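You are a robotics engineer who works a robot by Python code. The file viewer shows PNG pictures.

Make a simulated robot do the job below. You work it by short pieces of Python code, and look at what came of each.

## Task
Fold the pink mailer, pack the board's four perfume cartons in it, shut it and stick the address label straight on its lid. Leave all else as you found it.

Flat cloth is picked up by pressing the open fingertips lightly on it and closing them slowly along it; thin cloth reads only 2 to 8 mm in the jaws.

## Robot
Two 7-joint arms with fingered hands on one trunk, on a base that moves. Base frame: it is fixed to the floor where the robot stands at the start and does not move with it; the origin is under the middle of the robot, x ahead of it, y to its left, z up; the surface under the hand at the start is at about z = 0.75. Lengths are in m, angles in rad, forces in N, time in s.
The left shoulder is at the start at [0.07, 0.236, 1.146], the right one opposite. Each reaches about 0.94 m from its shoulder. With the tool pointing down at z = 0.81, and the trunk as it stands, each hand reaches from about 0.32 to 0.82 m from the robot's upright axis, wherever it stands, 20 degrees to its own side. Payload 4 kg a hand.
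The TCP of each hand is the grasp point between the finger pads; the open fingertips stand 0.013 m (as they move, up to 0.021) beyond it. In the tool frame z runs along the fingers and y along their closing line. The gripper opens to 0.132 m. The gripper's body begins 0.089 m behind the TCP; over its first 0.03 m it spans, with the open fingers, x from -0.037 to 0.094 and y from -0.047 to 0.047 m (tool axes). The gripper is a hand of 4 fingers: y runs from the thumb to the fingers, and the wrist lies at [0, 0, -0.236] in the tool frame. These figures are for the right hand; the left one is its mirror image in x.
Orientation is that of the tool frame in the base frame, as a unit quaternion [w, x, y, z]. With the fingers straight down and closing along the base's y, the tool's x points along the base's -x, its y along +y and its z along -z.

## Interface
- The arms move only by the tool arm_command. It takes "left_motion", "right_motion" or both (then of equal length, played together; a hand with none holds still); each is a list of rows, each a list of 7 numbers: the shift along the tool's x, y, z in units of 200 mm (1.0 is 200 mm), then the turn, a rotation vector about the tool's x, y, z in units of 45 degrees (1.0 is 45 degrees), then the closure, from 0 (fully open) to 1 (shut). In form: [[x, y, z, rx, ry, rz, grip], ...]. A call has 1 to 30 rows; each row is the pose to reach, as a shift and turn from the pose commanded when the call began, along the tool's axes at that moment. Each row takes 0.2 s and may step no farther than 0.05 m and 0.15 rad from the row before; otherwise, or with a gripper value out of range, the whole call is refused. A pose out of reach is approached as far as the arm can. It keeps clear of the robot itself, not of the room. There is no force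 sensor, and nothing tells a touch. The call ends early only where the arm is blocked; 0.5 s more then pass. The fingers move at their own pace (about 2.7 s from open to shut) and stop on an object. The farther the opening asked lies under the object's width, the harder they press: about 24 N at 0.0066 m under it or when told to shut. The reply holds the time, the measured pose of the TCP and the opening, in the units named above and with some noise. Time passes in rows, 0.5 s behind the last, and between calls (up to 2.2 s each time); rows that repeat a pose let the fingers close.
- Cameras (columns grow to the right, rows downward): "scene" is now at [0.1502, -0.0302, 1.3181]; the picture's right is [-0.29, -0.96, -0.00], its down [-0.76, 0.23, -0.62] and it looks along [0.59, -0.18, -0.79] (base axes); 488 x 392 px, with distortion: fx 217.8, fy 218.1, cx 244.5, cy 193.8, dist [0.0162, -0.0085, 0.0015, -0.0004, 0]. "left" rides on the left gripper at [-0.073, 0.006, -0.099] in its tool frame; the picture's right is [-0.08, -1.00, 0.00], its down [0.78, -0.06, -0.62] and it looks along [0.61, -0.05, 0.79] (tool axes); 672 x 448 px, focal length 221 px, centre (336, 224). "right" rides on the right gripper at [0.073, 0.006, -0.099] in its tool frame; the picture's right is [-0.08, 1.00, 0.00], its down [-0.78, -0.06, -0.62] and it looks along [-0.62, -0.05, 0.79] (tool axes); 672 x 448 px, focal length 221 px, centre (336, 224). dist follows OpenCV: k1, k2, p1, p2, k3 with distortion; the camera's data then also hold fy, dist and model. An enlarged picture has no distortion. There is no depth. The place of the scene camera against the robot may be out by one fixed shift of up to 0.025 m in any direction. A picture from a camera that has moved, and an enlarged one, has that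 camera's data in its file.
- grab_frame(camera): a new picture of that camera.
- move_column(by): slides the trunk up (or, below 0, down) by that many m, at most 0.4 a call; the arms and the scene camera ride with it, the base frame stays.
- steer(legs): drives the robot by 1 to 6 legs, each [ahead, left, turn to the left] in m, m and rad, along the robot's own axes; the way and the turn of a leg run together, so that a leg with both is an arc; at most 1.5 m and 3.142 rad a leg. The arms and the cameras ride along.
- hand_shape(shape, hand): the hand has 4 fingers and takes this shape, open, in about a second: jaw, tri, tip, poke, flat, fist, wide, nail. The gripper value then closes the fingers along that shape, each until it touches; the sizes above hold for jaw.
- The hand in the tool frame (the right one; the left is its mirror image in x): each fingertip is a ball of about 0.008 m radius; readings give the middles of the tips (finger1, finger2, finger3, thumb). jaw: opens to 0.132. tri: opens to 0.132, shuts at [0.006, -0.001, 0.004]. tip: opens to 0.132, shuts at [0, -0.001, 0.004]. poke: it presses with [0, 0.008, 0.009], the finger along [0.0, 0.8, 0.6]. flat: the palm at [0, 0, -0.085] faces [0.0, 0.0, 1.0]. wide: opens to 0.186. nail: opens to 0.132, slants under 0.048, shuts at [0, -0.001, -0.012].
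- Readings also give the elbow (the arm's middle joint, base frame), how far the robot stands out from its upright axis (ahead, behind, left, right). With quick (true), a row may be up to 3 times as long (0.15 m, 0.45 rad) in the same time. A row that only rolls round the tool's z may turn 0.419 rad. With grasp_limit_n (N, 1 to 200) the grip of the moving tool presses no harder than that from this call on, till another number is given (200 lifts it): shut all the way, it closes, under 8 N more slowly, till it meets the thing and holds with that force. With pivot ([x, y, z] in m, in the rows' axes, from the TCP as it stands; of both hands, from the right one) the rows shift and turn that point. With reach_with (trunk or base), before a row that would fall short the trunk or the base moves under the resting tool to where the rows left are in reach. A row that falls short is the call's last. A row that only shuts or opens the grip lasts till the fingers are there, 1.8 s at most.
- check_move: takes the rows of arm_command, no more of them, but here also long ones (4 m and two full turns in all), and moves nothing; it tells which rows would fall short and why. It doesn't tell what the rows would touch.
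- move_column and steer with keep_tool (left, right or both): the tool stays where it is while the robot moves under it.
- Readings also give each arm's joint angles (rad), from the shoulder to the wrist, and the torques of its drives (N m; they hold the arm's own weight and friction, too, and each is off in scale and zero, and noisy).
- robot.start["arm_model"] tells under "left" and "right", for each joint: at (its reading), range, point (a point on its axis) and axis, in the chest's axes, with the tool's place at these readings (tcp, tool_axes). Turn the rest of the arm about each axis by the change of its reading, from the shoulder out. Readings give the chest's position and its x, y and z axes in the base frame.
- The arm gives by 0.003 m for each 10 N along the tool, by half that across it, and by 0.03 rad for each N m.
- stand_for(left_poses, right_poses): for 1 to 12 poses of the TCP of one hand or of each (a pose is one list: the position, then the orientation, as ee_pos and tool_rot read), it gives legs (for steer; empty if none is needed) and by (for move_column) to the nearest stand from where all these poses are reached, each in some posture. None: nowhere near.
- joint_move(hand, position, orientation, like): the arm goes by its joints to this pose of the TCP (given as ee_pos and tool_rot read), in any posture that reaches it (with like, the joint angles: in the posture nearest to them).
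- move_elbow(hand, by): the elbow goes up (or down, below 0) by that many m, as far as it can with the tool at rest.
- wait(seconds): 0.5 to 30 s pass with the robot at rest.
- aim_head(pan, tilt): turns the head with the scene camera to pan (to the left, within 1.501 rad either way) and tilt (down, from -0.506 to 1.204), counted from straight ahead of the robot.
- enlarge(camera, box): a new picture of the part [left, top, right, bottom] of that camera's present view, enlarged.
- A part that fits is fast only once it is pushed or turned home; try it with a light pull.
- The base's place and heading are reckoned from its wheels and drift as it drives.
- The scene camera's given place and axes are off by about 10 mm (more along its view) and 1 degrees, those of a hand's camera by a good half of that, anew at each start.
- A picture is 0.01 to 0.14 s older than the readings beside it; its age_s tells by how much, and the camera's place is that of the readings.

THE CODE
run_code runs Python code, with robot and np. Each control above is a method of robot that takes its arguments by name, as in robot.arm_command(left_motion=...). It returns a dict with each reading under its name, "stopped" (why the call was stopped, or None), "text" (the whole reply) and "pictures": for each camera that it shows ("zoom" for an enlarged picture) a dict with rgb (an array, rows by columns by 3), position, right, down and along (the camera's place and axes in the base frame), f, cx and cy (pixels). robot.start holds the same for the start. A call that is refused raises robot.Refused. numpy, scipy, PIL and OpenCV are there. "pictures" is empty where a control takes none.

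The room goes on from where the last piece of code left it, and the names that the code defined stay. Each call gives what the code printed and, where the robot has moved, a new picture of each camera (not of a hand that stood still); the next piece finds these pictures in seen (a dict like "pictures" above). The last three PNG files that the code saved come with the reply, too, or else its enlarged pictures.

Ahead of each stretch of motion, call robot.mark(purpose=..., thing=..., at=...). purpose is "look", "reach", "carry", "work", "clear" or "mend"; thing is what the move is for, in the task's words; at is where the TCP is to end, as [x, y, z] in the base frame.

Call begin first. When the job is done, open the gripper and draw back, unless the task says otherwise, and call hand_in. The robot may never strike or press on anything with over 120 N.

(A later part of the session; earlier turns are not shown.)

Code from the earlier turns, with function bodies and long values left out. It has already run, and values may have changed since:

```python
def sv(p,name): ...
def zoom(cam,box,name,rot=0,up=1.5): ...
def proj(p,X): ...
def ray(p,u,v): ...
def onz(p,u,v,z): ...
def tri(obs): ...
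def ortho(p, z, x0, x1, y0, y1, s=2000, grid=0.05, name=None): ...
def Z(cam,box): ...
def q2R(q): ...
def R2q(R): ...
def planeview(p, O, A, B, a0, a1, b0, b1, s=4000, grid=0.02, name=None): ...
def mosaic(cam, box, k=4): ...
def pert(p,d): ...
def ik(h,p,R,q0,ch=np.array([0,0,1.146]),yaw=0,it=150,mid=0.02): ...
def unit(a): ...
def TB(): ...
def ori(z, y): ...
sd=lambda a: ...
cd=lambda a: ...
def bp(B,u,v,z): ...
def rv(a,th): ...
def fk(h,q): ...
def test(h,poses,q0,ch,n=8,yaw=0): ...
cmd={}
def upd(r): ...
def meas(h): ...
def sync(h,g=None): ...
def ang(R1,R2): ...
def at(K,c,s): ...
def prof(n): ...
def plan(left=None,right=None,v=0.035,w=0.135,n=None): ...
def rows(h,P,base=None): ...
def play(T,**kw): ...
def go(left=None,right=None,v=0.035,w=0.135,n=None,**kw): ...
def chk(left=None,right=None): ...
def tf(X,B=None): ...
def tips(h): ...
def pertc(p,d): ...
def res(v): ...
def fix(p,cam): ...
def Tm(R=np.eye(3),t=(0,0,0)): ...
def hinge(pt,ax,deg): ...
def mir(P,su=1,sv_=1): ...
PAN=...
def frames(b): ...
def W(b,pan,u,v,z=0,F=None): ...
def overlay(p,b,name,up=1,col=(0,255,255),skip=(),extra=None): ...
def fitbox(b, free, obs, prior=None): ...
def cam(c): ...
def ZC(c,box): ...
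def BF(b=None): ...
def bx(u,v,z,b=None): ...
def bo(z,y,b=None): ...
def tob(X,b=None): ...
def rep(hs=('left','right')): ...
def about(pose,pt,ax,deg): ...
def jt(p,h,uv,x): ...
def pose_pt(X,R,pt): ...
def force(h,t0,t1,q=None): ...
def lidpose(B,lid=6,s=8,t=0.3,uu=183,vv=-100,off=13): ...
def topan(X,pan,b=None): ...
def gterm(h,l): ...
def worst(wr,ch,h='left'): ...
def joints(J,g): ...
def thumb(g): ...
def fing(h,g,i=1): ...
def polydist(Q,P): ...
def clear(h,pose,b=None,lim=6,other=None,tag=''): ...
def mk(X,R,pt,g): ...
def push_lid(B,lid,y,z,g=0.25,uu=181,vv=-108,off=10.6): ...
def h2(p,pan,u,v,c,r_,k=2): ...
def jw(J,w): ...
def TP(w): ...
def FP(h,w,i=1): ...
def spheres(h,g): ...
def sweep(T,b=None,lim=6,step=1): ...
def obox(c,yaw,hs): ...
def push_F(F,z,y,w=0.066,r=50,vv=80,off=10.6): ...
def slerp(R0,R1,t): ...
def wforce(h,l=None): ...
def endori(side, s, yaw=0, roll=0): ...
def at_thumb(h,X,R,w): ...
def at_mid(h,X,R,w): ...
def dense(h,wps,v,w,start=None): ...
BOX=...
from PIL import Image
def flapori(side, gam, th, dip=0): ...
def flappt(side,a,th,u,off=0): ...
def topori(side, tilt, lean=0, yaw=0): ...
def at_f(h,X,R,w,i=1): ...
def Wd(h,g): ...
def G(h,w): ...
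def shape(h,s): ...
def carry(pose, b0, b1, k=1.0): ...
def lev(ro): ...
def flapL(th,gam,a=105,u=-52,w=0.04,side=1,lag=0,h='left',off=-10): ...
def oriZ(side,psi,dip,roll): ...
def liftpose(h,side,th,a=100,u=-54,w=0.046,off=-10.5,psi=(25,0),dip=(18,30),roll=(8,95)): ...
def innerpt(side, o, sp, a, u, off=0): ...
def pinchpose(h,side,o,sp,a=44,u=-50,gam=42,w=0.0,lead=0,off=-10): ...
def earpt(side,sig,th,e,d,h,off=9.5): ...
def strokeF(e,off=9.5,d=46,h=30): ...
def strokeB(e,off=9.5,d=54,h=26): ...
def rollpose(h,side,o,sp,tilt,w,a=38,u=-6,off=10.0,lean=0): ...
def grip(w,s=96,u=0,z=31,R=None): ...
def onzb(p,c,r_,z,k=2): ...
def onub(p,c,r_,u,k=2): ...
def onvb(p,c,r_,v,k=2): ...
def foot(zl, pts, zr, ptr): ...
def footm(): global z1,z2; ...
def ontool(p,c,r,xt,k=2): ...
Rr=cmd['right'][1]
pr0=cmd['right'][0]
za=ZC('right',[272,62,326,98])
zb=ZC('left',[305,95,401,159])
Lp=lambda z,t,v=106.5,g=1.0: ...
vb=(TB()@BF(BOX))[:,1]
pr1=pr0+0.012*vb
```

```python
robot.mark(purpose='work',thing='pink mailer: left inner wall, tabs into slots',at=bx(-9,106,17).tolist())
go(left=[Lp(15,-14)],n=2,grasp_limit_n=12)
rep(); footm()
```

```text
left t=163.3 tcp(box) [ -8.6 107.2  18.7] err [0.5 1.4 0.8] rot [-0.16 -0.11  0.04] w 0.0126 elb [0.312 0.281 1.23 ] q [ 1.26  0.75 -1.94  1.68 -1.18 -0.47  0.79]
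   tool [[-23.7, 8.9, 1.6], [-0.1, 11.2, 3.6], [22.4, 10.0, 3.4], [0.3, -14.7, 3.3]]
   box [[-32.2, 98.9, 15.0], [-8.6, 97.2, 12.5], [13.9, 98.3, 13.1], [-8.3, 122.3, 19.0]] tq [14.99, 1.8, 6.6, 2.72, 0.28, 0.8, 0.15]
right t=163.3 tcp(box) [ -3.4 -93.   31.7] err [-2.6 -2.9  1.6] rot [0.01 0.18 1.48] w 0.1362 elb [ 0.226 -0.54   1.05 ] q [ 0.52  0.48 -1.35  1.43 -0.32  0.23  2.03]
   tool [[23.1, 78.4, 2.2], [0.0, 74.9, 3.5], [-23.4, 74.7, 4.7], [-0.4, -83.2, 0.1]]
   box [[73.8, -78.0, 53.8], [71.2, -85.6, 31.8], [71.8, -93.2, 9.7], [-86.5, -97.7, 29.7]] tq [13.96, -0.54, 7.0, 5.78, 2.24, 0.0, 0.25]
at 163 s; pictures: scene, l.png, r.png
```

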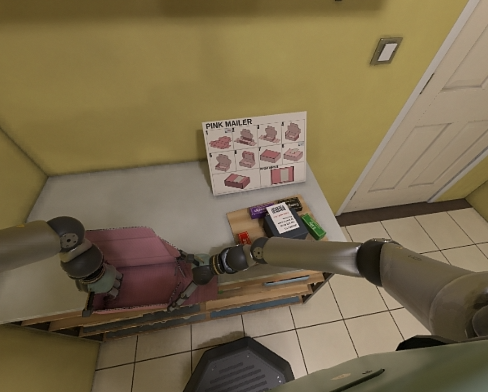

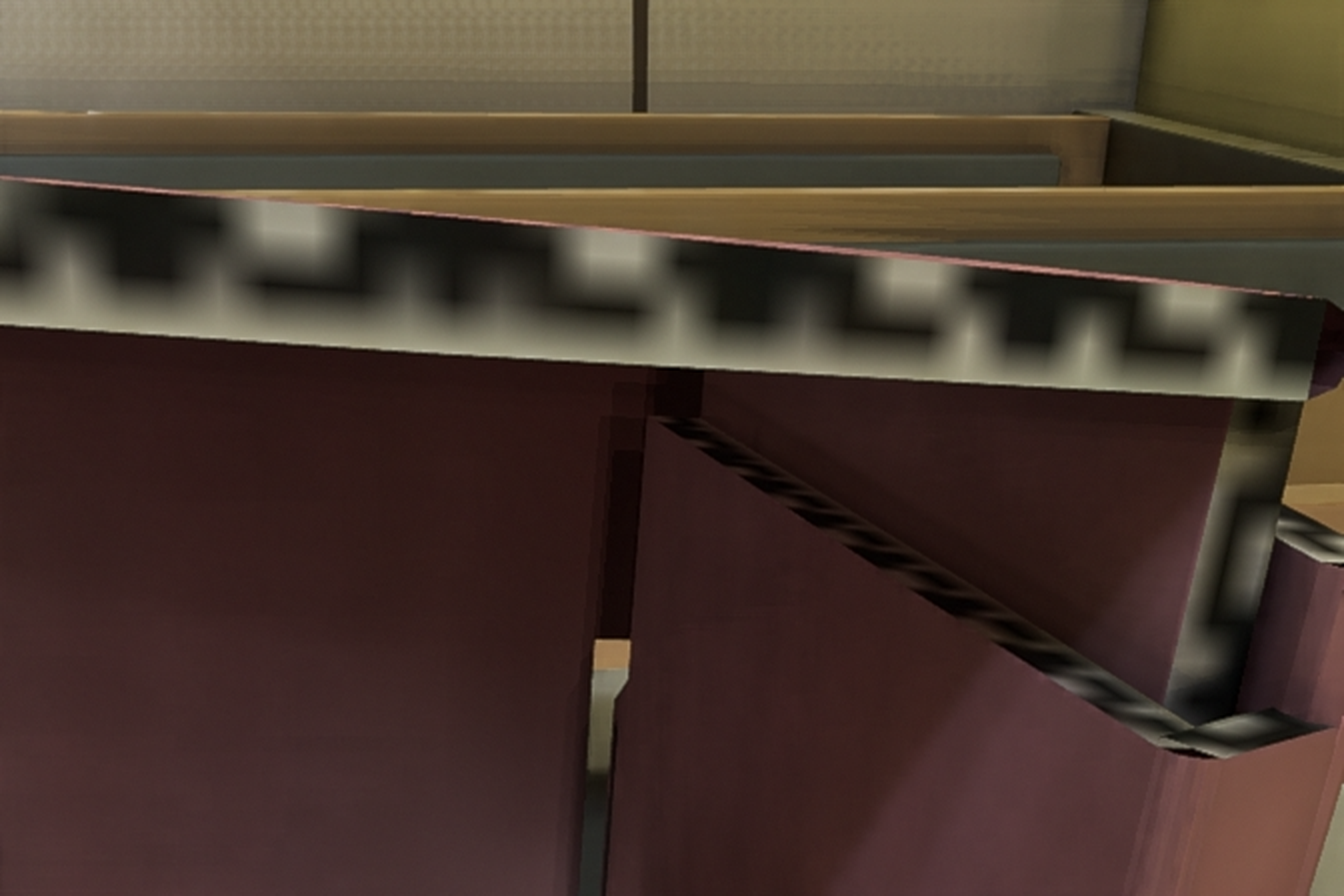

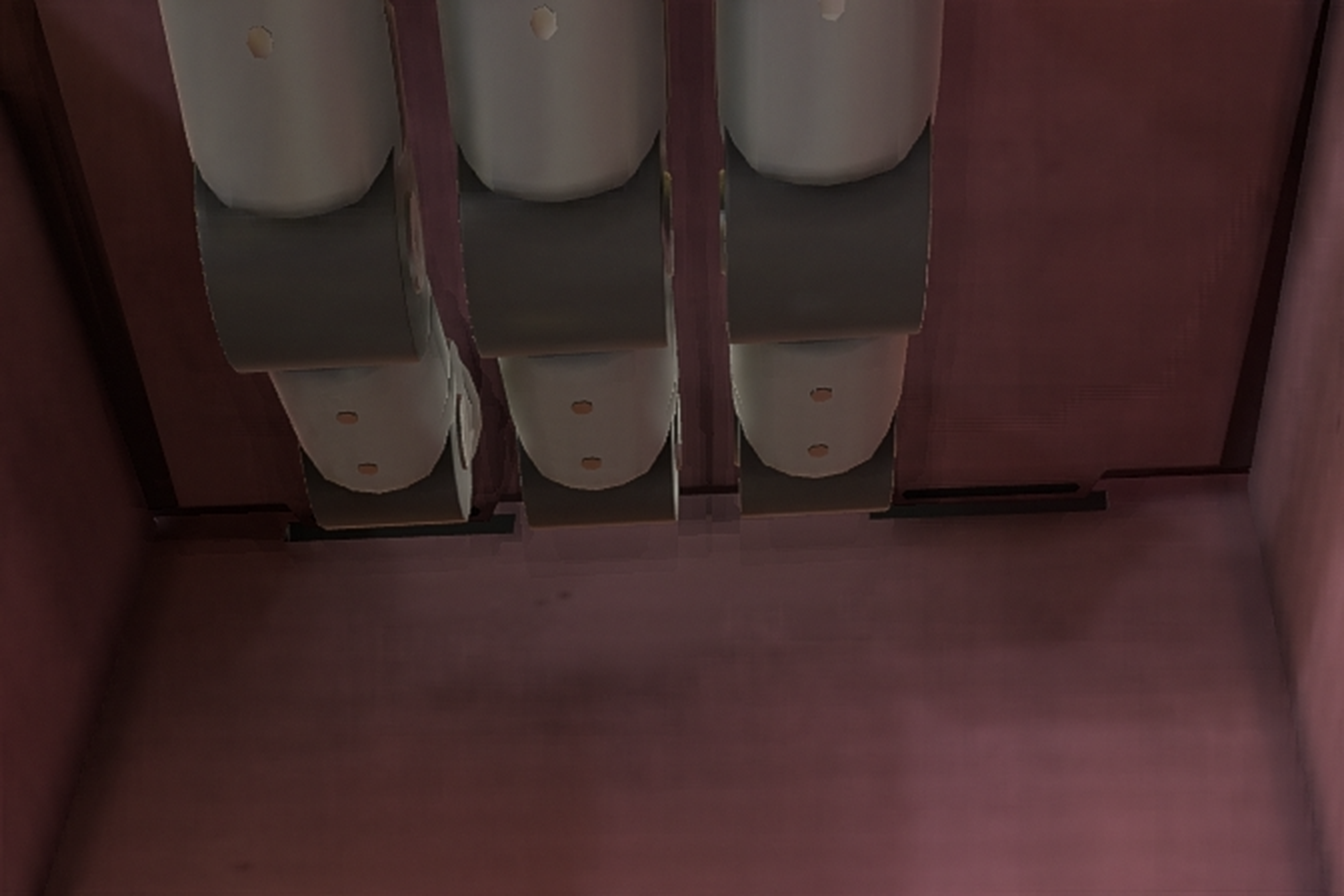

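```python
BOX.update(v=BOX['v']+4.5)
robot.mark(purpose='mend',thing='pink mailer: left wall, crease the spine anew',at=bx(-18,110,58).tolist())
pr2=pr0+0.008*vb
def Th(u,v,z,tilt,w,lean=0): return at_thumb('left',(u,v,z),topori(1,tilt,lean),w)
go(left=[Th(-8,118.5,21,-12,0.024)],right=[(pr2,Rr,G('right',0.133))],n=3,grasp_limit_n=200)
rep()
L=[Th(-10,127,32,-8,0.046),Th(-14,146,44,-3,0.078),Th(-18,170,57,0,0.105)]
for p_ in L: clear('left',p_,dict(BOX,oL=55,sL=25,iL=70),lim=0)
go(left=L)
rep()
```

```text
left t=164.6 tcp(box) [-8.6 97.4 19.8] err [-0.6  1.3 -0.5] rot [0.21 0.08 0.08] w 0.0177 elb [0.314 0.284 1.23 ] q [ 1.26  0.76 -1.93  1.69 -1.17 -0.44  0.78]
   tool [[-23.6, 11.1, 1.7], [0.5, 12.3, 4.4], [22.4, 13.2, 3.3], [-0.2, -18.7, 3.4]]
   box [[-32.2, 86.8, 15.8], [-8.1, 86.3, 12.9], [13.8, 85.2, 13.8], [-8.9, 116.4, 20.4]] tq [17.94, 2.43, 8.7, 2.74, -0.05, 0.58, 0.22]
right t=164.6 tcp(box) [  -2.3 -100.4   31.3] err [-1.6 -1.9  1.2] rot [0.05 0.4  1.15] w 0.1349 elb [ 0.228 -0.544  1.051] q [ 0.52  0.49 -1.35  1.43 -0.31  0.23  2.03]
   tool [[23.1, 76.6, 2.7], [0.3, 72.7, 5.6], [-22.9, 71.8, 5.1], [0.2, -80.8, 1.3]]
   box [[73.3, -85.5, 52.9], [70.0, -91.5, 30.6], [69.9, -100.6, 9.3], [-83.1, -103.2, 29.8]] tq [12.3, 0.74, 5.2, 4.78, 1.22, -0.1, 0.07]
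 [-10, 94, 31] thT-oL:-7 thm-sL:-1 thm-iL:-10
 [-14, 97, 45] thd-oL:-6 thd-sL:-6 thd-iL:-6
 [-18, 107, 61] 
left t=167.0 tcp(box) [-19.9 107.7  59.5] err [-1.9  0.3 -1.6] rot [-0.12  0.23  0.01] w 0.0757 elb [0.265 0.339 1.258] q [ 1.3   0.98 -1.86  1.79 -1.1  -0.25  0.6 ]
   tool [[-23.1, 46.6, 5.1], [0.0, 46.4, 4.8], [22.5, 46.3, 6.4], [0.1, -46.6, 3.7]]
   box [[-43.0, 61.1, 54.6], [-19.9, 61.3, 54.8], [2.6, 61.4, 53.1], [-19.8, 154.3, 55.7]] tq [17.69, 3.45, 9.48, 2.19, -0.12, 0.12, 0.28]
right t=167.0 tcp(box) [ -0.1 -98.8  32.7] err [ 0.6 -0.4  2.6] rot [-0.    0.29  0.29] w 0.1341 elb [ 0.225 -0.54   1.05 ] q [ 0.52  0.49 -1.35  1.44 -0.3   0.22  2.03]
   tool [[23.0, 79.4, 1.9], [0.3, 72.7, 5.6], [-22.9, 71.8, 5.1], [0.2, -80.8, 1.3]]
   box [[78.5, -85.7, 54.7], [72.3, -91.0, 32.1], [72.1, -100.2, 10.8], [-80.9, -100.4, 31.0]] tq [12.36, 1.14, 4.54, 4.63, 0.64, 0.04, -0.14]
at 167 s; pictures: scene, left
```

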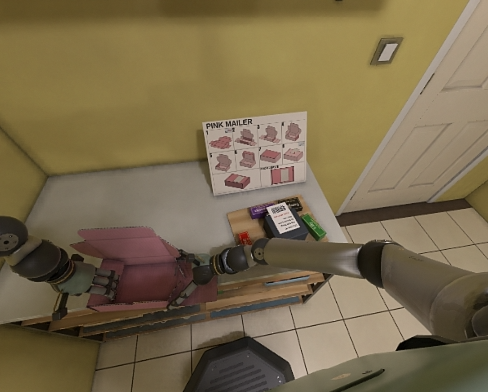

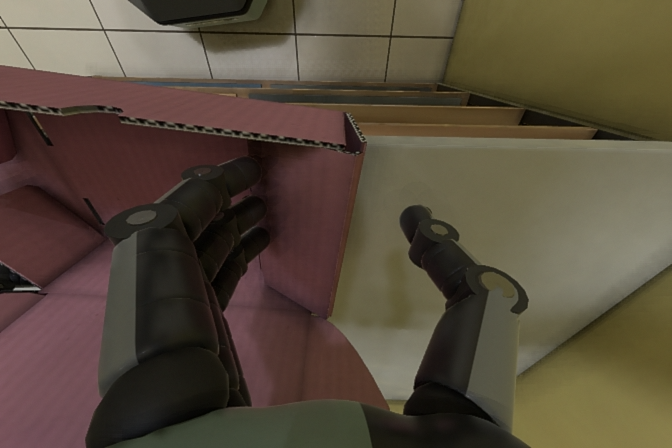

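```python
pl=cam('left'); pr=cam('right')
Image.fromarray(np.clip(np.vstack([pl['rgb'],pr['rgb']])*1.5,0,255).astype(np.uint8)).resize((1008,1344),Image.LANCZOS).save('c.png')
ps=ZC('scene',[40,200,220,344]); Image.fromarray(np.clip(ps['rgb']*1.4,0,255).astype(np.uint8)).resize((976,784),Image.LANCZOS).save('s.png')
z2=ZC('left',[230,90,410,210]); Image.fromarray(np.clip(z2['rgb']*1.6,0,255).astype(np.uint8)).resize((1344,896),Image.LANCZOS).save('l.png')
```

```text
at 168 s; pictures: c.png, s.png, l.png
```

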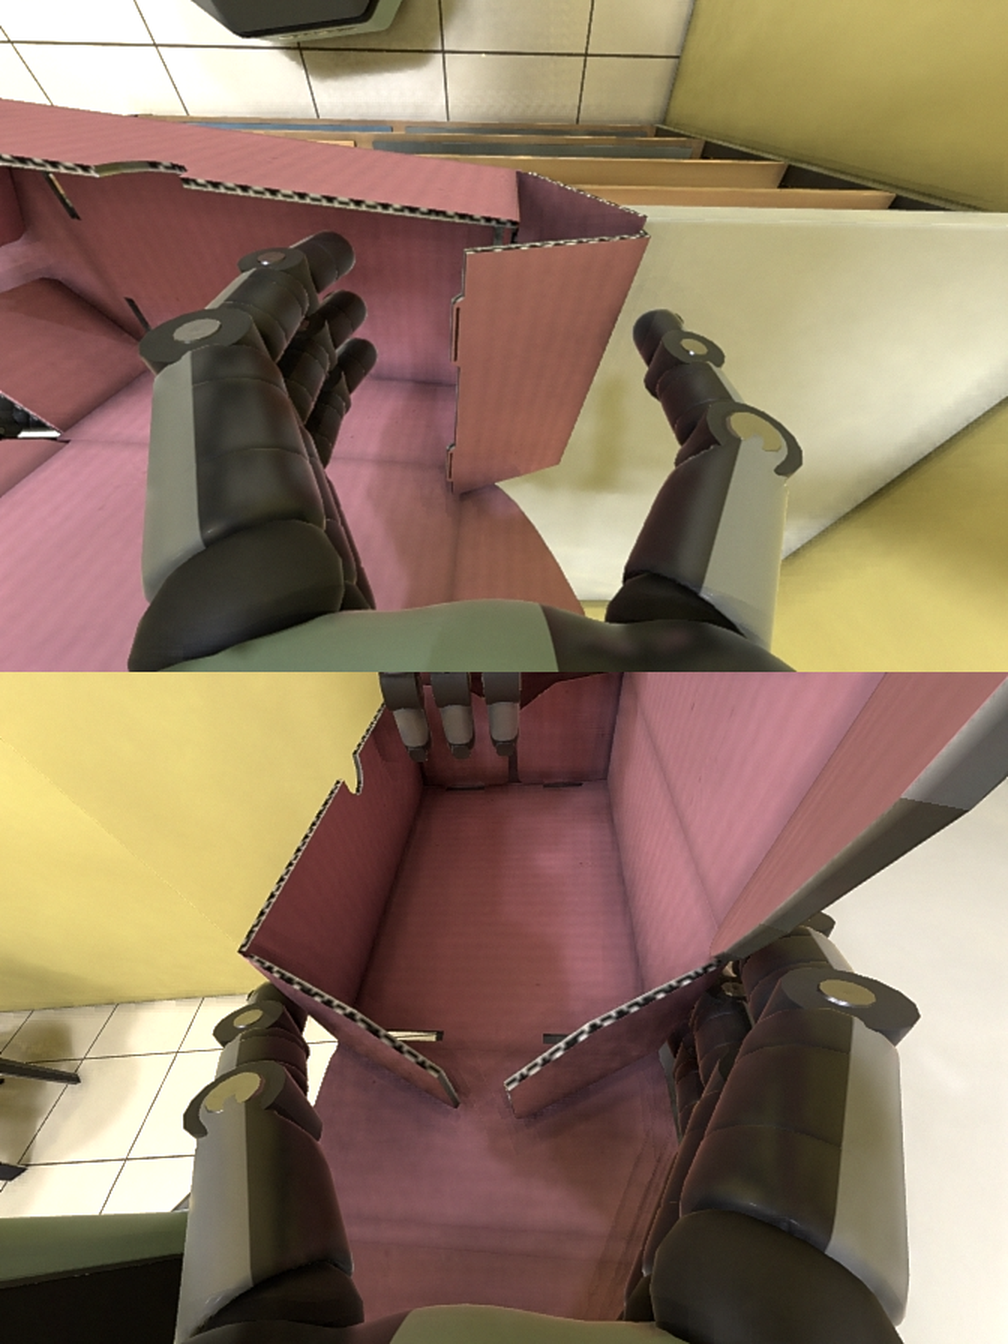

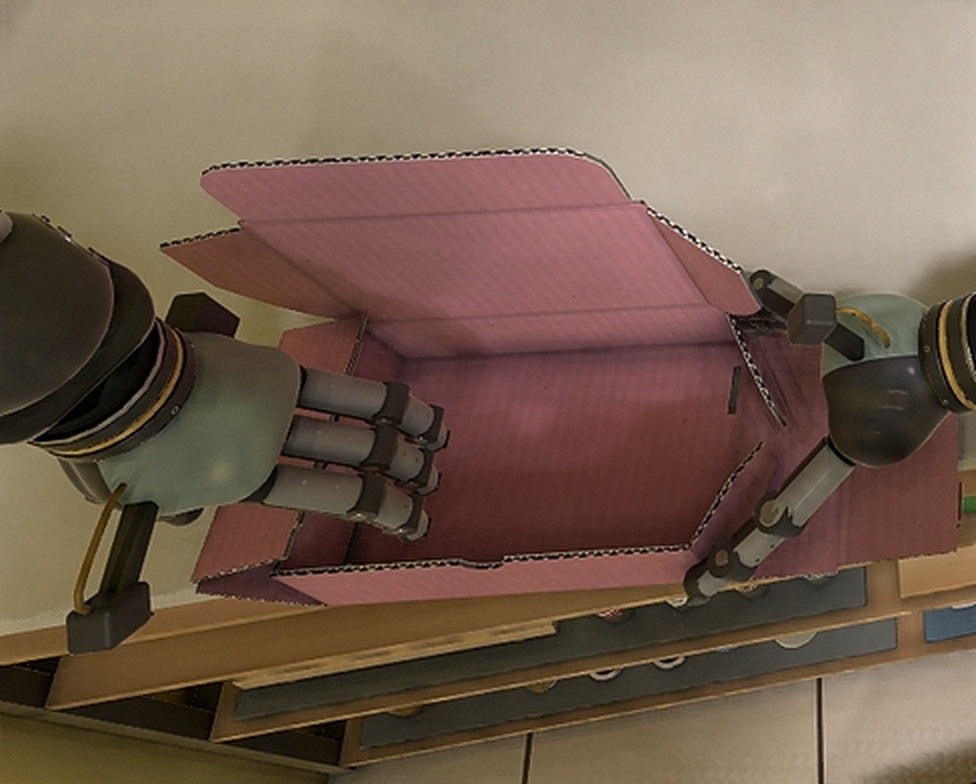

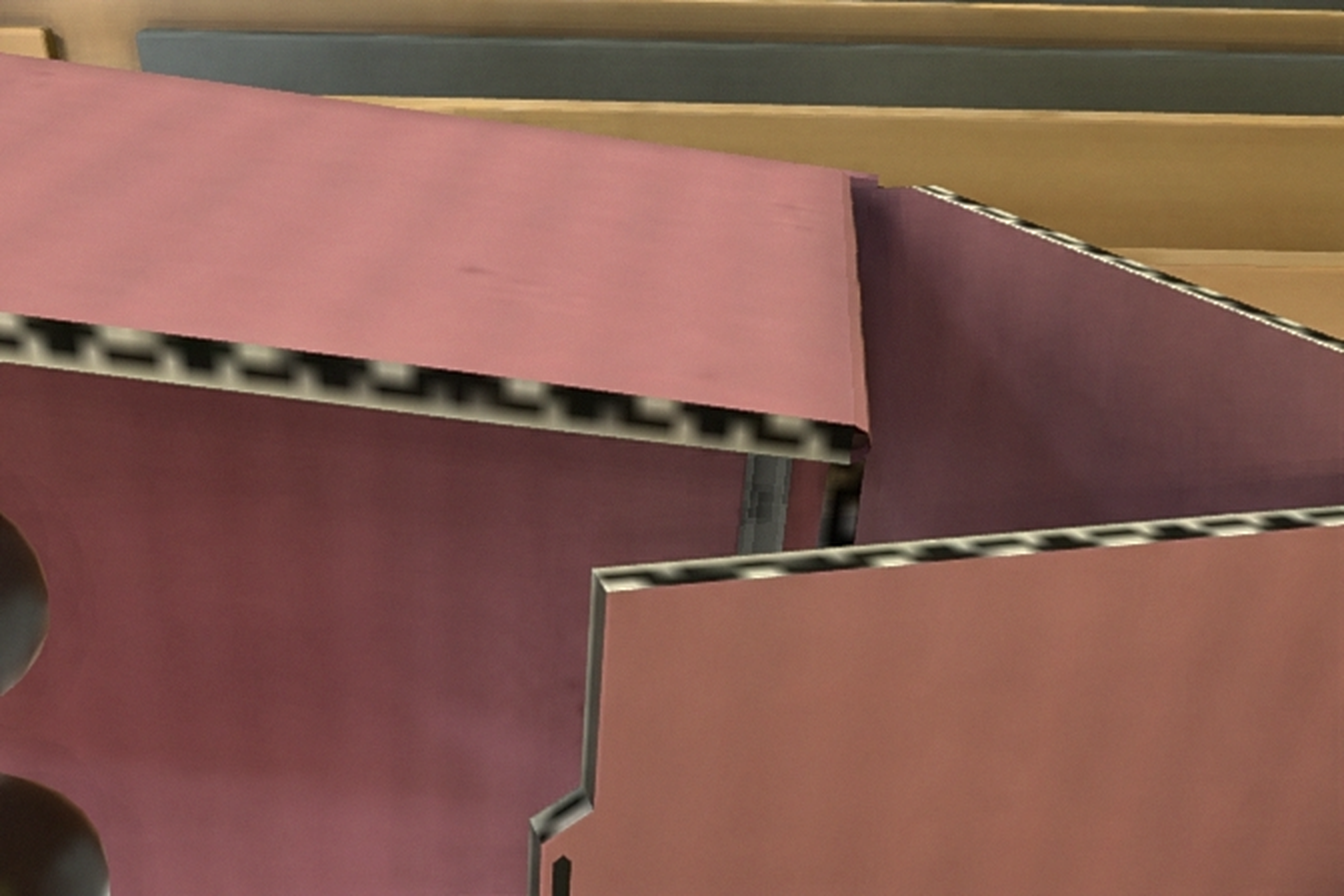

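```python
k=1.5
o_=lambda p,pan,u,v,c,r,k=1.5,dy=0:(p,pan,u,v,(c+.5)/k-.5,(r-dy+.5)/k-.5)
obs=[o_(pl,'F',-132,105.3,517,221),o_(pl,'oL',-70.5,172.2,646,217),o_(pl,'iL',-66.3,178,649,234),o_(pl,'iL',-63.3,239.2,465,251),o_(pl,'iL',66.3,178,559,464),o_(pl,'iL',63.3,239.2,455,492),o_(pl,'base',-69,108,524,173),
 o_(pr,'F',-132,-105.3,243,951,dy=672),o_(pr,'base',-22,-102,443,1036,dy=672),o_(pr,'base',22,-102,543,1039,dy=672),o_(pr,'base',22,102,544,785,dy=672),o_(pr,'base',51,102,581,784,dy=672),o_(pr,'base',-22,102,484,787,dy=672),o_(pr,'B',131.5,-105.3,720,960,dy=672),
 o_(ps,'F',-132,105.3,272,575,2),o_(ps,'F',-132,-105.3,693,548,2),o_(ps,'iL',-66.3,178,193,580,2),o_(ps,'iL',66.3,178,283,331,2),o_(ps,'iL',63.3,239.2,362,316,2),o_(ps,'iL',-63.3,239.2,288,557,2),o_(ps,'base',51,-102,737,367,2),o_(ps,'base',22,-102,732,413,2)]
b=fitbox(dict(BOX,oL=55,sL=25,iL=75),['u','v','yaw','F','B','oL','sL','iL'],obs)
za=ZC('left',[400,125,460,165]); Image.fromarray(np.clip(za['rgb']*1.6,0,255).astype(np.uint8)).resize((1344,896),Image.LANCZOS).save('a.png')
overlay(pl,b,'o.png',2)
```

```text
{'u': -166.1, 'v': -56.6, 'yaw': -5.7, 'F': 90.7, 'B': 93.1, 'oL': 51.3, 'sL': 27.2, 'iL': 79.9} res [1.8 1.3 0.8 1.1 1.5 0.9 3.1 1.5 0.9 1.1 1.5 0.6 1.2 5.2 0.6 1.9 1.6 1.5
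 1.9 1.4 1.  0.3]
at 168 s; pictures: a.png, o.png
```

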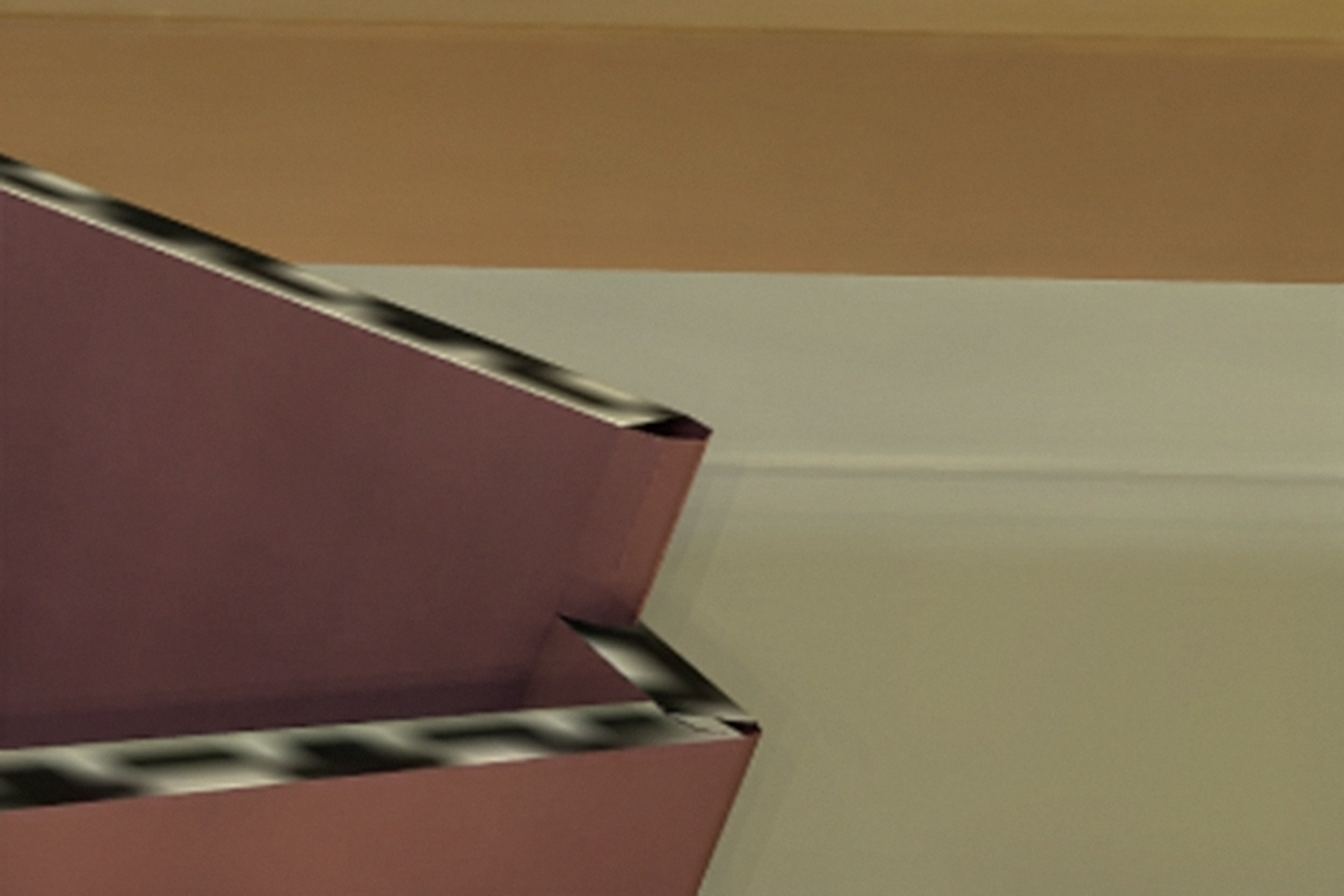

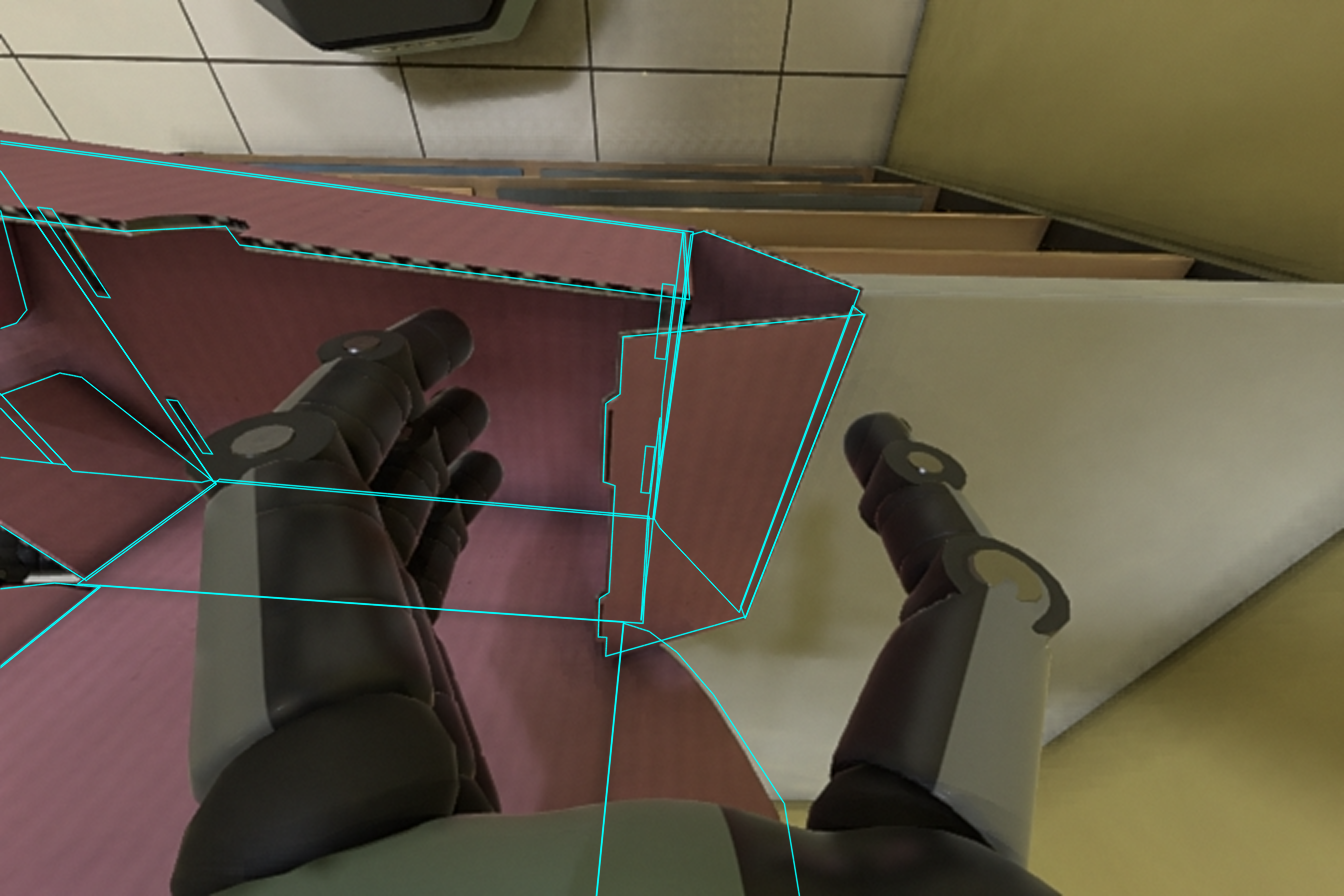

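```python
obs2=obs[:13]+obs[14:]+[o_(ps,'lid',266,-97.5,643,202,2),o_(ps,'lid',266,97.5,243,222,2),o_(ps,'B',131.5,-105.3,731,316,2)]
print({k:np.round(PAN[k][3],1).tolist() for k in('B','lid','tuck','dL','dR','eBR','eFR','oR')})
b=fitbox(b,['u','v','yaw','F','B','oL','sL','iL','lid'],obs2,prior={'lid':0.3})
pL,RL=cmd['left'][0],cmd['left'][1]; pL,RL=meas('left')
for n_,c,r,x in [('f PIP',262,441,-33),('f DIP',358,345,-33),('t IP1',1005,565,-11),('t IP2',924,462,-11),('f tip',440,340,-23),('t tip',878,442,0)]:
    print(n_,ontool(pl,c,r,x))
overlay(ps,b,'o.png',2)
```

```text
{'B': [[69.0, -105.3], [131.5, -105.3], [131.5, 105.3], [69.0, 105.3]], 'lid': [[131.5, -97.5], [266.0, -97.5], [266.0, 97.5], [131.5, 97.5]], 'tuck': [[266.0, -92.5], [305.0, -92.5], [317.0, -86.0], [323.0, -73.0], [323.0, 73.0], [317.0, 86.0], [305.0, 92.5], [266.0, 92.5]], 'dL': [[132.0, 97.5], [135.0, 108.0], [143.0, 119.0], [158.0, 132.0], [189.0, 151.5], [240.0, 151.5], [259.0, 97.5]], 'dR': [[132.0, -97.5], [135.0, -108.0], [143.0, -119.0], [158.0, -132.0], [189.0, -151.5], [240.0, -151.5], [259.0, -97.5]], 'eBR': [[72.0, -105.3], [129.5, -105.3], [127.6, -145.0], [114.0, -170.0], [76.0, -170.0], [72.0, -166.0]], 'eFR': [[-72.0, -105.3], [-129.5, -105.3], [-127.6, -145.0], [-114.0, -170.0], [-76.0, -170.0], [-72.0, -166.0]], 'oR': [[-68.0, -108.0], [-70.5, -114.0], [-70.5, -172.2], [70.5, -172.2], [70.5, -114.0], [68.0, -108.0]]}
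{'u': -166.2, 'v': -56.6, 'yaw': -5.7, 'F': 90.7, 'B': 98.2, 'oL': 51.4, 'sL': 27.3, 'iL': 79.8, 'lid': -10.2} res [1.8 1.3 0.8 1.1 1.4 0.9 3.  1.5 0.9 1.2 1.5 0.6 1.2 0.7 1.9 1.6 1.5 1.9
 1.4 0.9 0.2 0.6 1.4 4.6]
f PIP [-33.   60.7 -49.4]
f DIP [-33.   64.8 -17.5]
t IP1 [-11.  -63.7 -47.3]
t IP2 [-11.  -62.1 -16.6]
f tip [-23.   61.5   8. ]
t tip [  0.  -63.1   6.3]
at 168 s; pictures: o.png
```

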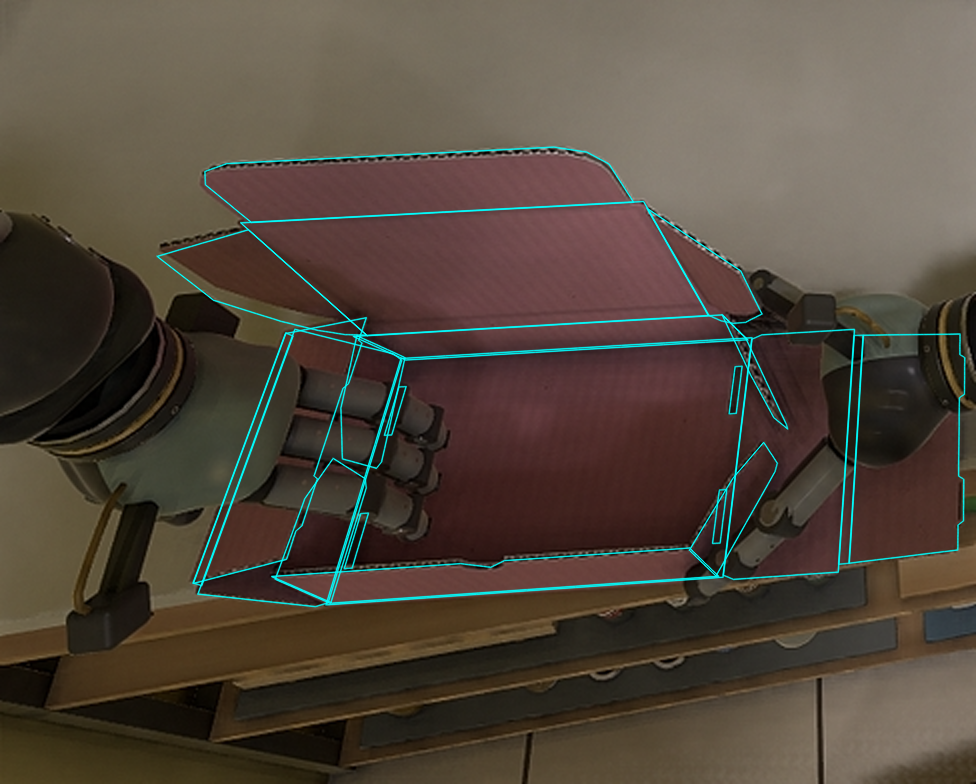

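```python
obs2=obs[:13]+obs[14:]+[o_(ps,'lid',266,-97.5,643,202,2),o_(ps,'lid',266,97.5,243,222,2),o_(ps,'lid',131.5,-97.5,704,306,2),o_(pr,'B',131.5,-97.5,711,953,dy=672)]
b=fitbox(b,['u','v','yaw','F','B','oL','sL','iL','lid'],obs2,prior={'lid':0.05})
BOX.update(b)
from scipy.optimize import brentq
def fj(w):  # wide shape, finger tip, DIP, PIP in tool y,z (mm); w in mm
    t=(w-5)/100
    return np.array([8+w/2,4.5]),np.array([27.6+37.2*t,-17.4]),np.array([42.3+18.4*t+12*t*(1-t),-45.6-3.8*t])
def segd(P,A,B):
    t=np.clip((P-A)@(B-A)/((B-A)@(B-A)),0,1); return np.linalg.norm(P-A-t*(B-A)),t
def ridge(o,t1): return np.array([108+64.2*cd(o)+5.8*cd(o+t1),64.2*sd(o)+5.8*sd(o+t1)])
def solve(T,S,phi,w,gap=0):
    # thumb centre T (v,z); second crease S; inner wall phi below level; returns the tilt at which the tab edge rests on the fingers
    E=S+64.3*np.array([-cd(phi),-sd(phi)]); tip,D,P=fj(w)
    def f(t):
        y=np.array([-cd(t),sd(t)]); z=np.array([-sd(t),-cd(t)]); e=np.array([(E-T)@y,(E-T)@z])+[-10-w/2,4]
        return min(segd(e,tip,D)[0]-9.3,segd(e,D,P)[0]-10.3)-gap,e
    ts=np.arange(-phi-60,-phi,0.25); v=[f(t)[0] for t in ts]
    i=next(i for i in range(1,len(ts)) if v[i]<0<=v[i-1]); return ts[i],np.round(f(ts[i])[1],1)
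for w in (46,50,54):
  for o,t1,phi,na,d in [(51.4,27.3,-21.6,50,0),(70,26,-5,62,0),(90,25,8,75,0),(90,40,8,95,2),(90,100,8,98,4)]:
    S=ridge(o,t1); T=S+d*np.array([-cd(phi),-sd(phi)])+10*np.array([cd(na),sd(na)])
    try: print(w,o,t1,phi,np.round(T,1),solve(T,S,phi,w))
    except StopIteration: print(w,o,'none')
rep()
```

```text
{'u': -166.2, 'v': -56.6, 'yaw': -5.7, 'F': 90.7, 'B': 93.4, 'oL': 51.3, 'sL': 27.2, 'iL': 79.9, 'lid': -3.1} res [ 1.9  1.3  0.8  1.1  1.5  0.9  3.1  1.5  0.8  1.1  1.5  0.6  1.2  0.6
  1.9  1.6  1.5  1.9  1.4  0.9  0.3  0.7  1.7  2.8 15.6]
46 51.4 27.3 -21.6 [155.6  63.5] (np.float64(-3.8999999999999986), array([ 32. , -16.5]))
46 70 26 -5 [134.   74.9] (np.float64(-20.75), array([ 32.4, -17.3]))
46 90 25 8 [108.1  79.1] (np.float64(-33.75), array([ 32.4, -17.3]))
46 90 40 8 [101.4  78.3] (np.float64(-30.5), array([ 28.9, -10.8]))
46 90 100 8 [96.9 72.5] (np.float64(-28.25), array([27. , -7.5]))
50 51.4 27.3 -21.6 [155.6  63.5] (np.float64(-0.14999999999999858), array([ 31.2, -12.2]))
50 70 26 -5 [134.   74.9] (np.float64(-17.0), array([ 31.7, -13. ]))
50 90 25 8 [108.1  79.1] (np.float64(-30.0), array([ 31.7, -13. ]))
50 90 40 8 [101.4  78.3] (np.float64(-25.75), array([27.9, -5.6]))
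50 90 100 8 [96.9 72.5] (np.float64(-22.75), array([25.9, -1.7]))
54 51.4 27.3 -21.6 [155.6  63.5] (np.float64(4.600000000000001), array([30.3, -6.6]))
54 70 26 -5 [134.   74.9] (np.float64(-12.5), array([30.8, -7.7]))
54 90 25 8 [108.1  79.1] (np.float64(-25.5), array([30.8, -7.7]))
54 90 40 8 [101.4  78.3] (np.float64(-20.0), array([26.5,  0.7]))
54 90 none
left t=167.0 tcp(box) [-25.5 105.4  59.5] err [-1.9  0.3 -1.6] rot [-0.12  0.23  0.01] w 0.0757 elb [0.265 0.339 1.258] q [ 1.3   0.98 -1.86  1.79 -1.1  -0.25  0.6 ]
   tool [[-23.1, 46.6, 5.1], [0.0, 46.4, 4.8], [22.5, 46.3, 6.4], [0.1, -46.6, 3.7]]
   box [[-46.3, 57.8, 54.6], [-23.3, 59.1, 54.8], [-0.8, 60.2, 53.1], [-27.6, 152.0, 55.7]] tq [17.69, 3.45, 9.48, 2.19, -0.12, 0.12, 0.28]
right t=167.0 tcp(box) [   4.  -100.    32.7] err [ 0.6 -0.4  2.6] rot [-0.    0.29  0.29] w 0.1341 elb [ 0.225 -0.54   1.05 ] q [ 0.52  0.49 -1.35  1.44 -0.3   0.22  2.03]
   tool [[23.0, 79.4, 1.9], [0.3, 72.7, 5.6], [-22.9, 71.8, 5.1], [0.2, -80.8, 1.3]]
   box [[81.9, -83.1, 54.7], [76.1, -88.7, 32.1], [76.3, -97.9, 10.8], [-76.6, -105.3, 31.0]] tq [12.36, 1.14, 4.54, 4.63, 0.64, 0.04, -0.14]
at 168 s; pictures: none, as the robot has not moved
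```

```python
UU=-16; LN=6; WW=0.047
def M1(o,t1,phi,na,d,r=10,gap=0,w=WW,dz=0,dv=0):
    S=ridge(o,t1); T=S+d*np.array([-cd(phi),-sd(phi)])+r*np.array([cd(na),sd(na)]); t,_=solve(T,S,phi,w*1000,gap)
    return Th(UU,T[0]+dv,T[1]+dz,t,w,LN),t
A0=Th(UU,168,68,-5,0.07,4); A1,t=M1(51.3,27.2,-21.6,52,0,r=14,gap=2.5); print(t)
for p_ in (A0,A1): clear('left',p_)
robot.mark(purpose='reach',thing='pink mailer: left spine',at=A1[0].tolist())
go(left=[A0,A1],right=[(cmd['right'][0],Rr,G('right',0.137))],n=6)
rep()
z2=ZC('left',[230,90,470,250]); overlay(z2,BOX,'l.png',2)
```

```text
-11.149999999999999
 [-16, 123, 68] 
 [-16, 124, 64] f1T-eFL:2 f2T-eFL:2 thT-sL:5 f1m-iL:6 thT-iL:5
left t=169.8 tcp(box) [-18.  124.2  63.1] err [-1.5  0.1 -1.1] rot [-0.23  0.34  0.24] w 0.0475 elb [0.27  0.334 1.255] q [ 1.3   0.96 -1.89  1.87 -1.12 -0.52  0.65]
   tool [[-22.3, 30.6, 5.3], [-0.3, 32.0, 4.4], [22.3, 32.4, 5.0], [-0.2, -33.5, 2.8]]
   box [[-39.5, 95.5, 50.0], [-17.7, 93.7, 52.7], [4.8, 93.0, 54.3], [-18.0, 157.7, 66.7]] tq [17.8, 3.71, 8.92, 2.71, 0.01, -0.07, 0.3]
right t=169.8 tcp(box) [   3.5 -100.7   30.6] err [-0.  -1.1  0.5] rot [-0.16  0.22  0.25] w 0.1363 elb [ 0.222 -0.541  1.049] q [ 0.52  0.49 -1.35  1.43 -0.3   0.22  2.03]
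   tool [[22.8, 78.2, 2.1], [0.3, 75.1, 4.0], [-23.2, 73.3, 5.4], [0.2, -83.0, -0.9]]
   box [[80.2, -83.9, 52.4], [78.0, -90.8, 30.8], [77.3, -98.5, 8.5], [-79.2, -108.2, 29.6]] tq [12.91, 1.2, 5.35, 6.32, 0.84, 0.67, -0.03]
at 170 s; pictures: scene, left, l.png
```

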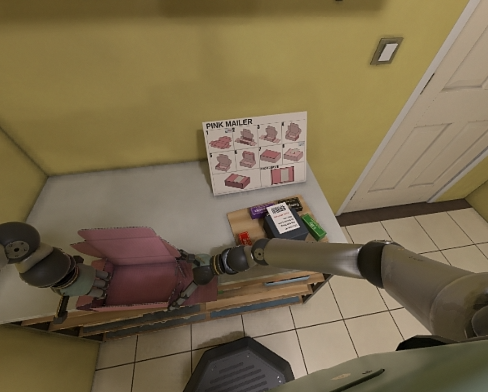

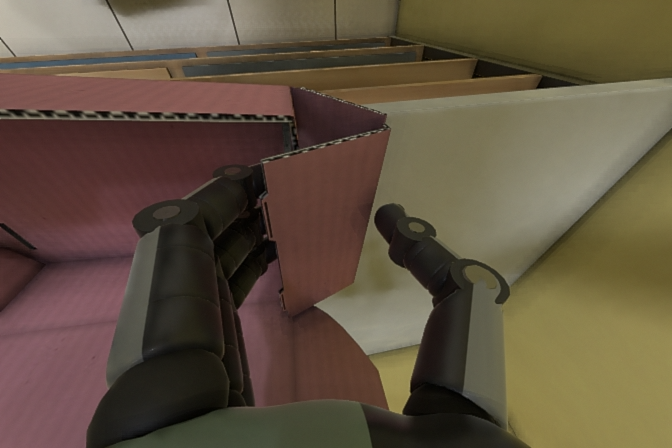

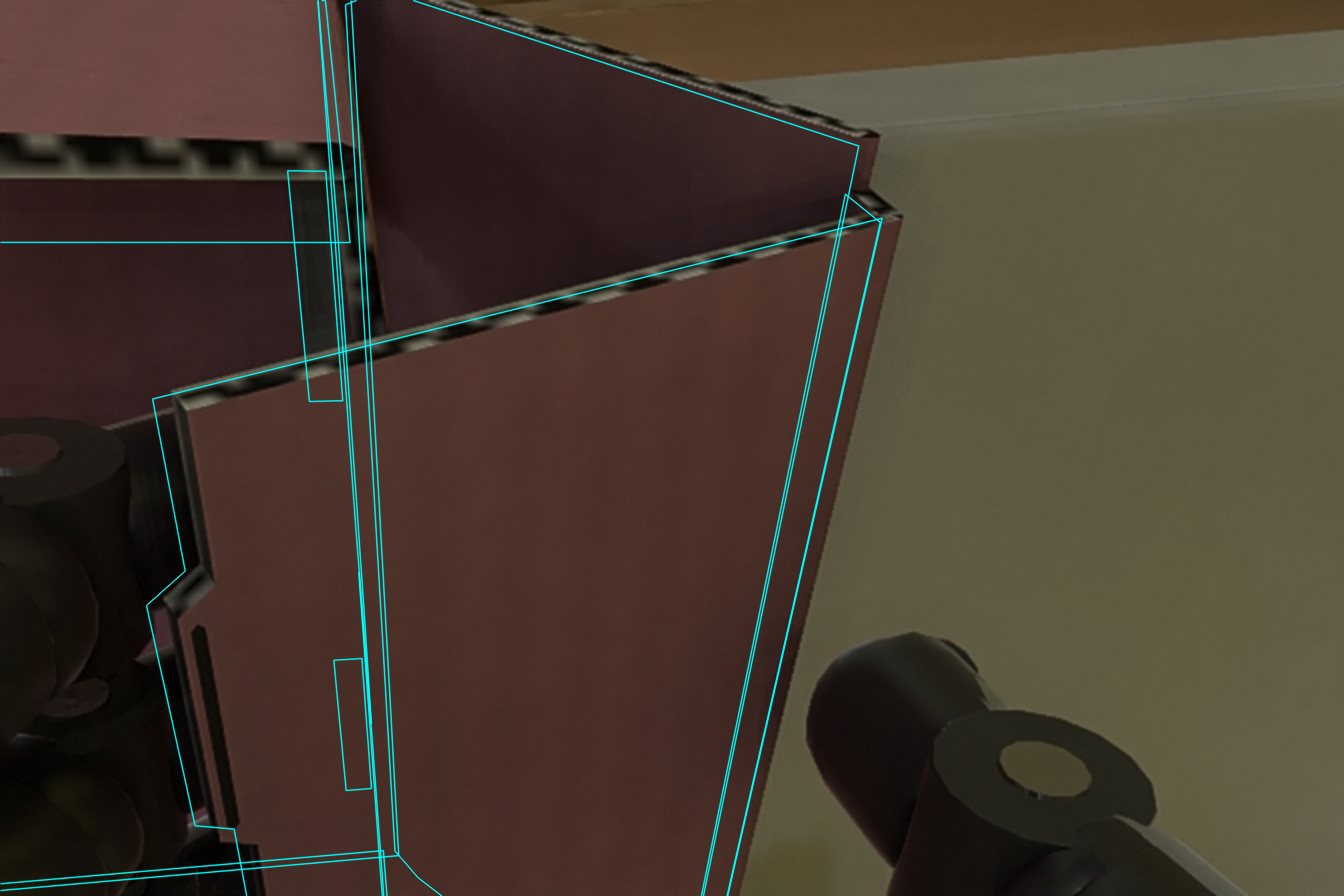

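```python
BOX.update(v=BOX['v']+1.1)
seq=[(51.3,27.2,-21.6,52,0,9.5),(61,28,-13,58,0,9),(71,28,-5,65,0,8.5),(81,29,2,73,0,8.2),(90.5,32,8,85,0.5,7.5)]
L=[M1(o,t1,ph,na,d,r)[0] for o,t1,ph,na,d,r in seq]
for p_,s_ in zip(L,seq): clear('left',p_,dict(BOX,oL=s_[0],sL=s_[1],iL=s_[2]+180-s_[0]-s_[1],B=91,F=87),lim=3)
chk(left=L)
robot.mark(purpose='work',thing='pink mailer: left wall upright',at=L[-1][0].tolist())
go(left=L,v=0.014,w=0.1)
rep()
z2=ZC('left',[230,90,470,250]); overlay(z2,dict(BOX,oL=90,sL=32,iL=66),'l.png',2)
```

```text
[-16, 122, 66] thT-sL:0 thT-iL:0
 [-16, 110, 67] thT-sL:-0 f3d-iL:3 thT-iL:-0
 [-16, 98, 68] thT-sL:-1 f3d-iL:3 thT-iL:-1
 [-16, 86, 66] thT-sL:-1 f3d-iL:3 thT-iL:-1
 [-16, 73, 64] thT-sL:-2 f3d-iL:3 thT-iL:-2
every row is in reach
left fingertips at the last pose, as now bent (base frame): [[0.406, 0.101, 0.795], [0.428, 0.094, 0.796], [0.45, 0.088, 0.798], [0.44, 0.149, 0.829]]
left t=171.9 tcp(box) [-19.1  73.5  63.2] err [-2.6  0.5 -0.5] rot [ 0.09  0.14 -0.07] w 0.0472 elb [0.37  0.207 1.254] q [ 1.39  0.5  -2.15  1.84 -1.44 -0.62  1.26]
   tool [[-23.3, 31.8, 5.1], [-0.5, 30.8, 5.5], [23.4, 31.0, 5.1], [0.1, -33.1, 3.6]]
   box [[-41.8, 49.4, 41.2], [-19.1, 49.2, 43.4], [4.7, 47.6, 45.8], [-18.5, 104.1, 76.2]] tq [19.91, 1.99, 8.17, 2.2, -0.79, -0.02, 0.21]
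right t=171.9 tcp(box) [   5.7 -101.3   30.9] err [ 2.2 -0.8  0.8] rot [-0.16  0.22  0.25] w 0.135 elb [ 0.22  -0.539  1.05 ] q [ 0.51  0.49 -1.35  1.43 -0.3   0.22  2.03]
   tool [[23.2, 78.0, 2.7], [-0.2, 74.2, 5.2], [-23.1, 72.7, 5.6], [-0.7, -81.4, 0.8]]
   box [[82.2, -83.8, 52.8], [79.3, -90.6, 30.1], [78.9, -98.9, 8.8], [-75.4, -107.5, 28.4]] tq [11.6, 0.87, 4.7, 6.37, 0.65, 0.58, -0.08]
at 172 s; pictures: scene, left, l.png
```

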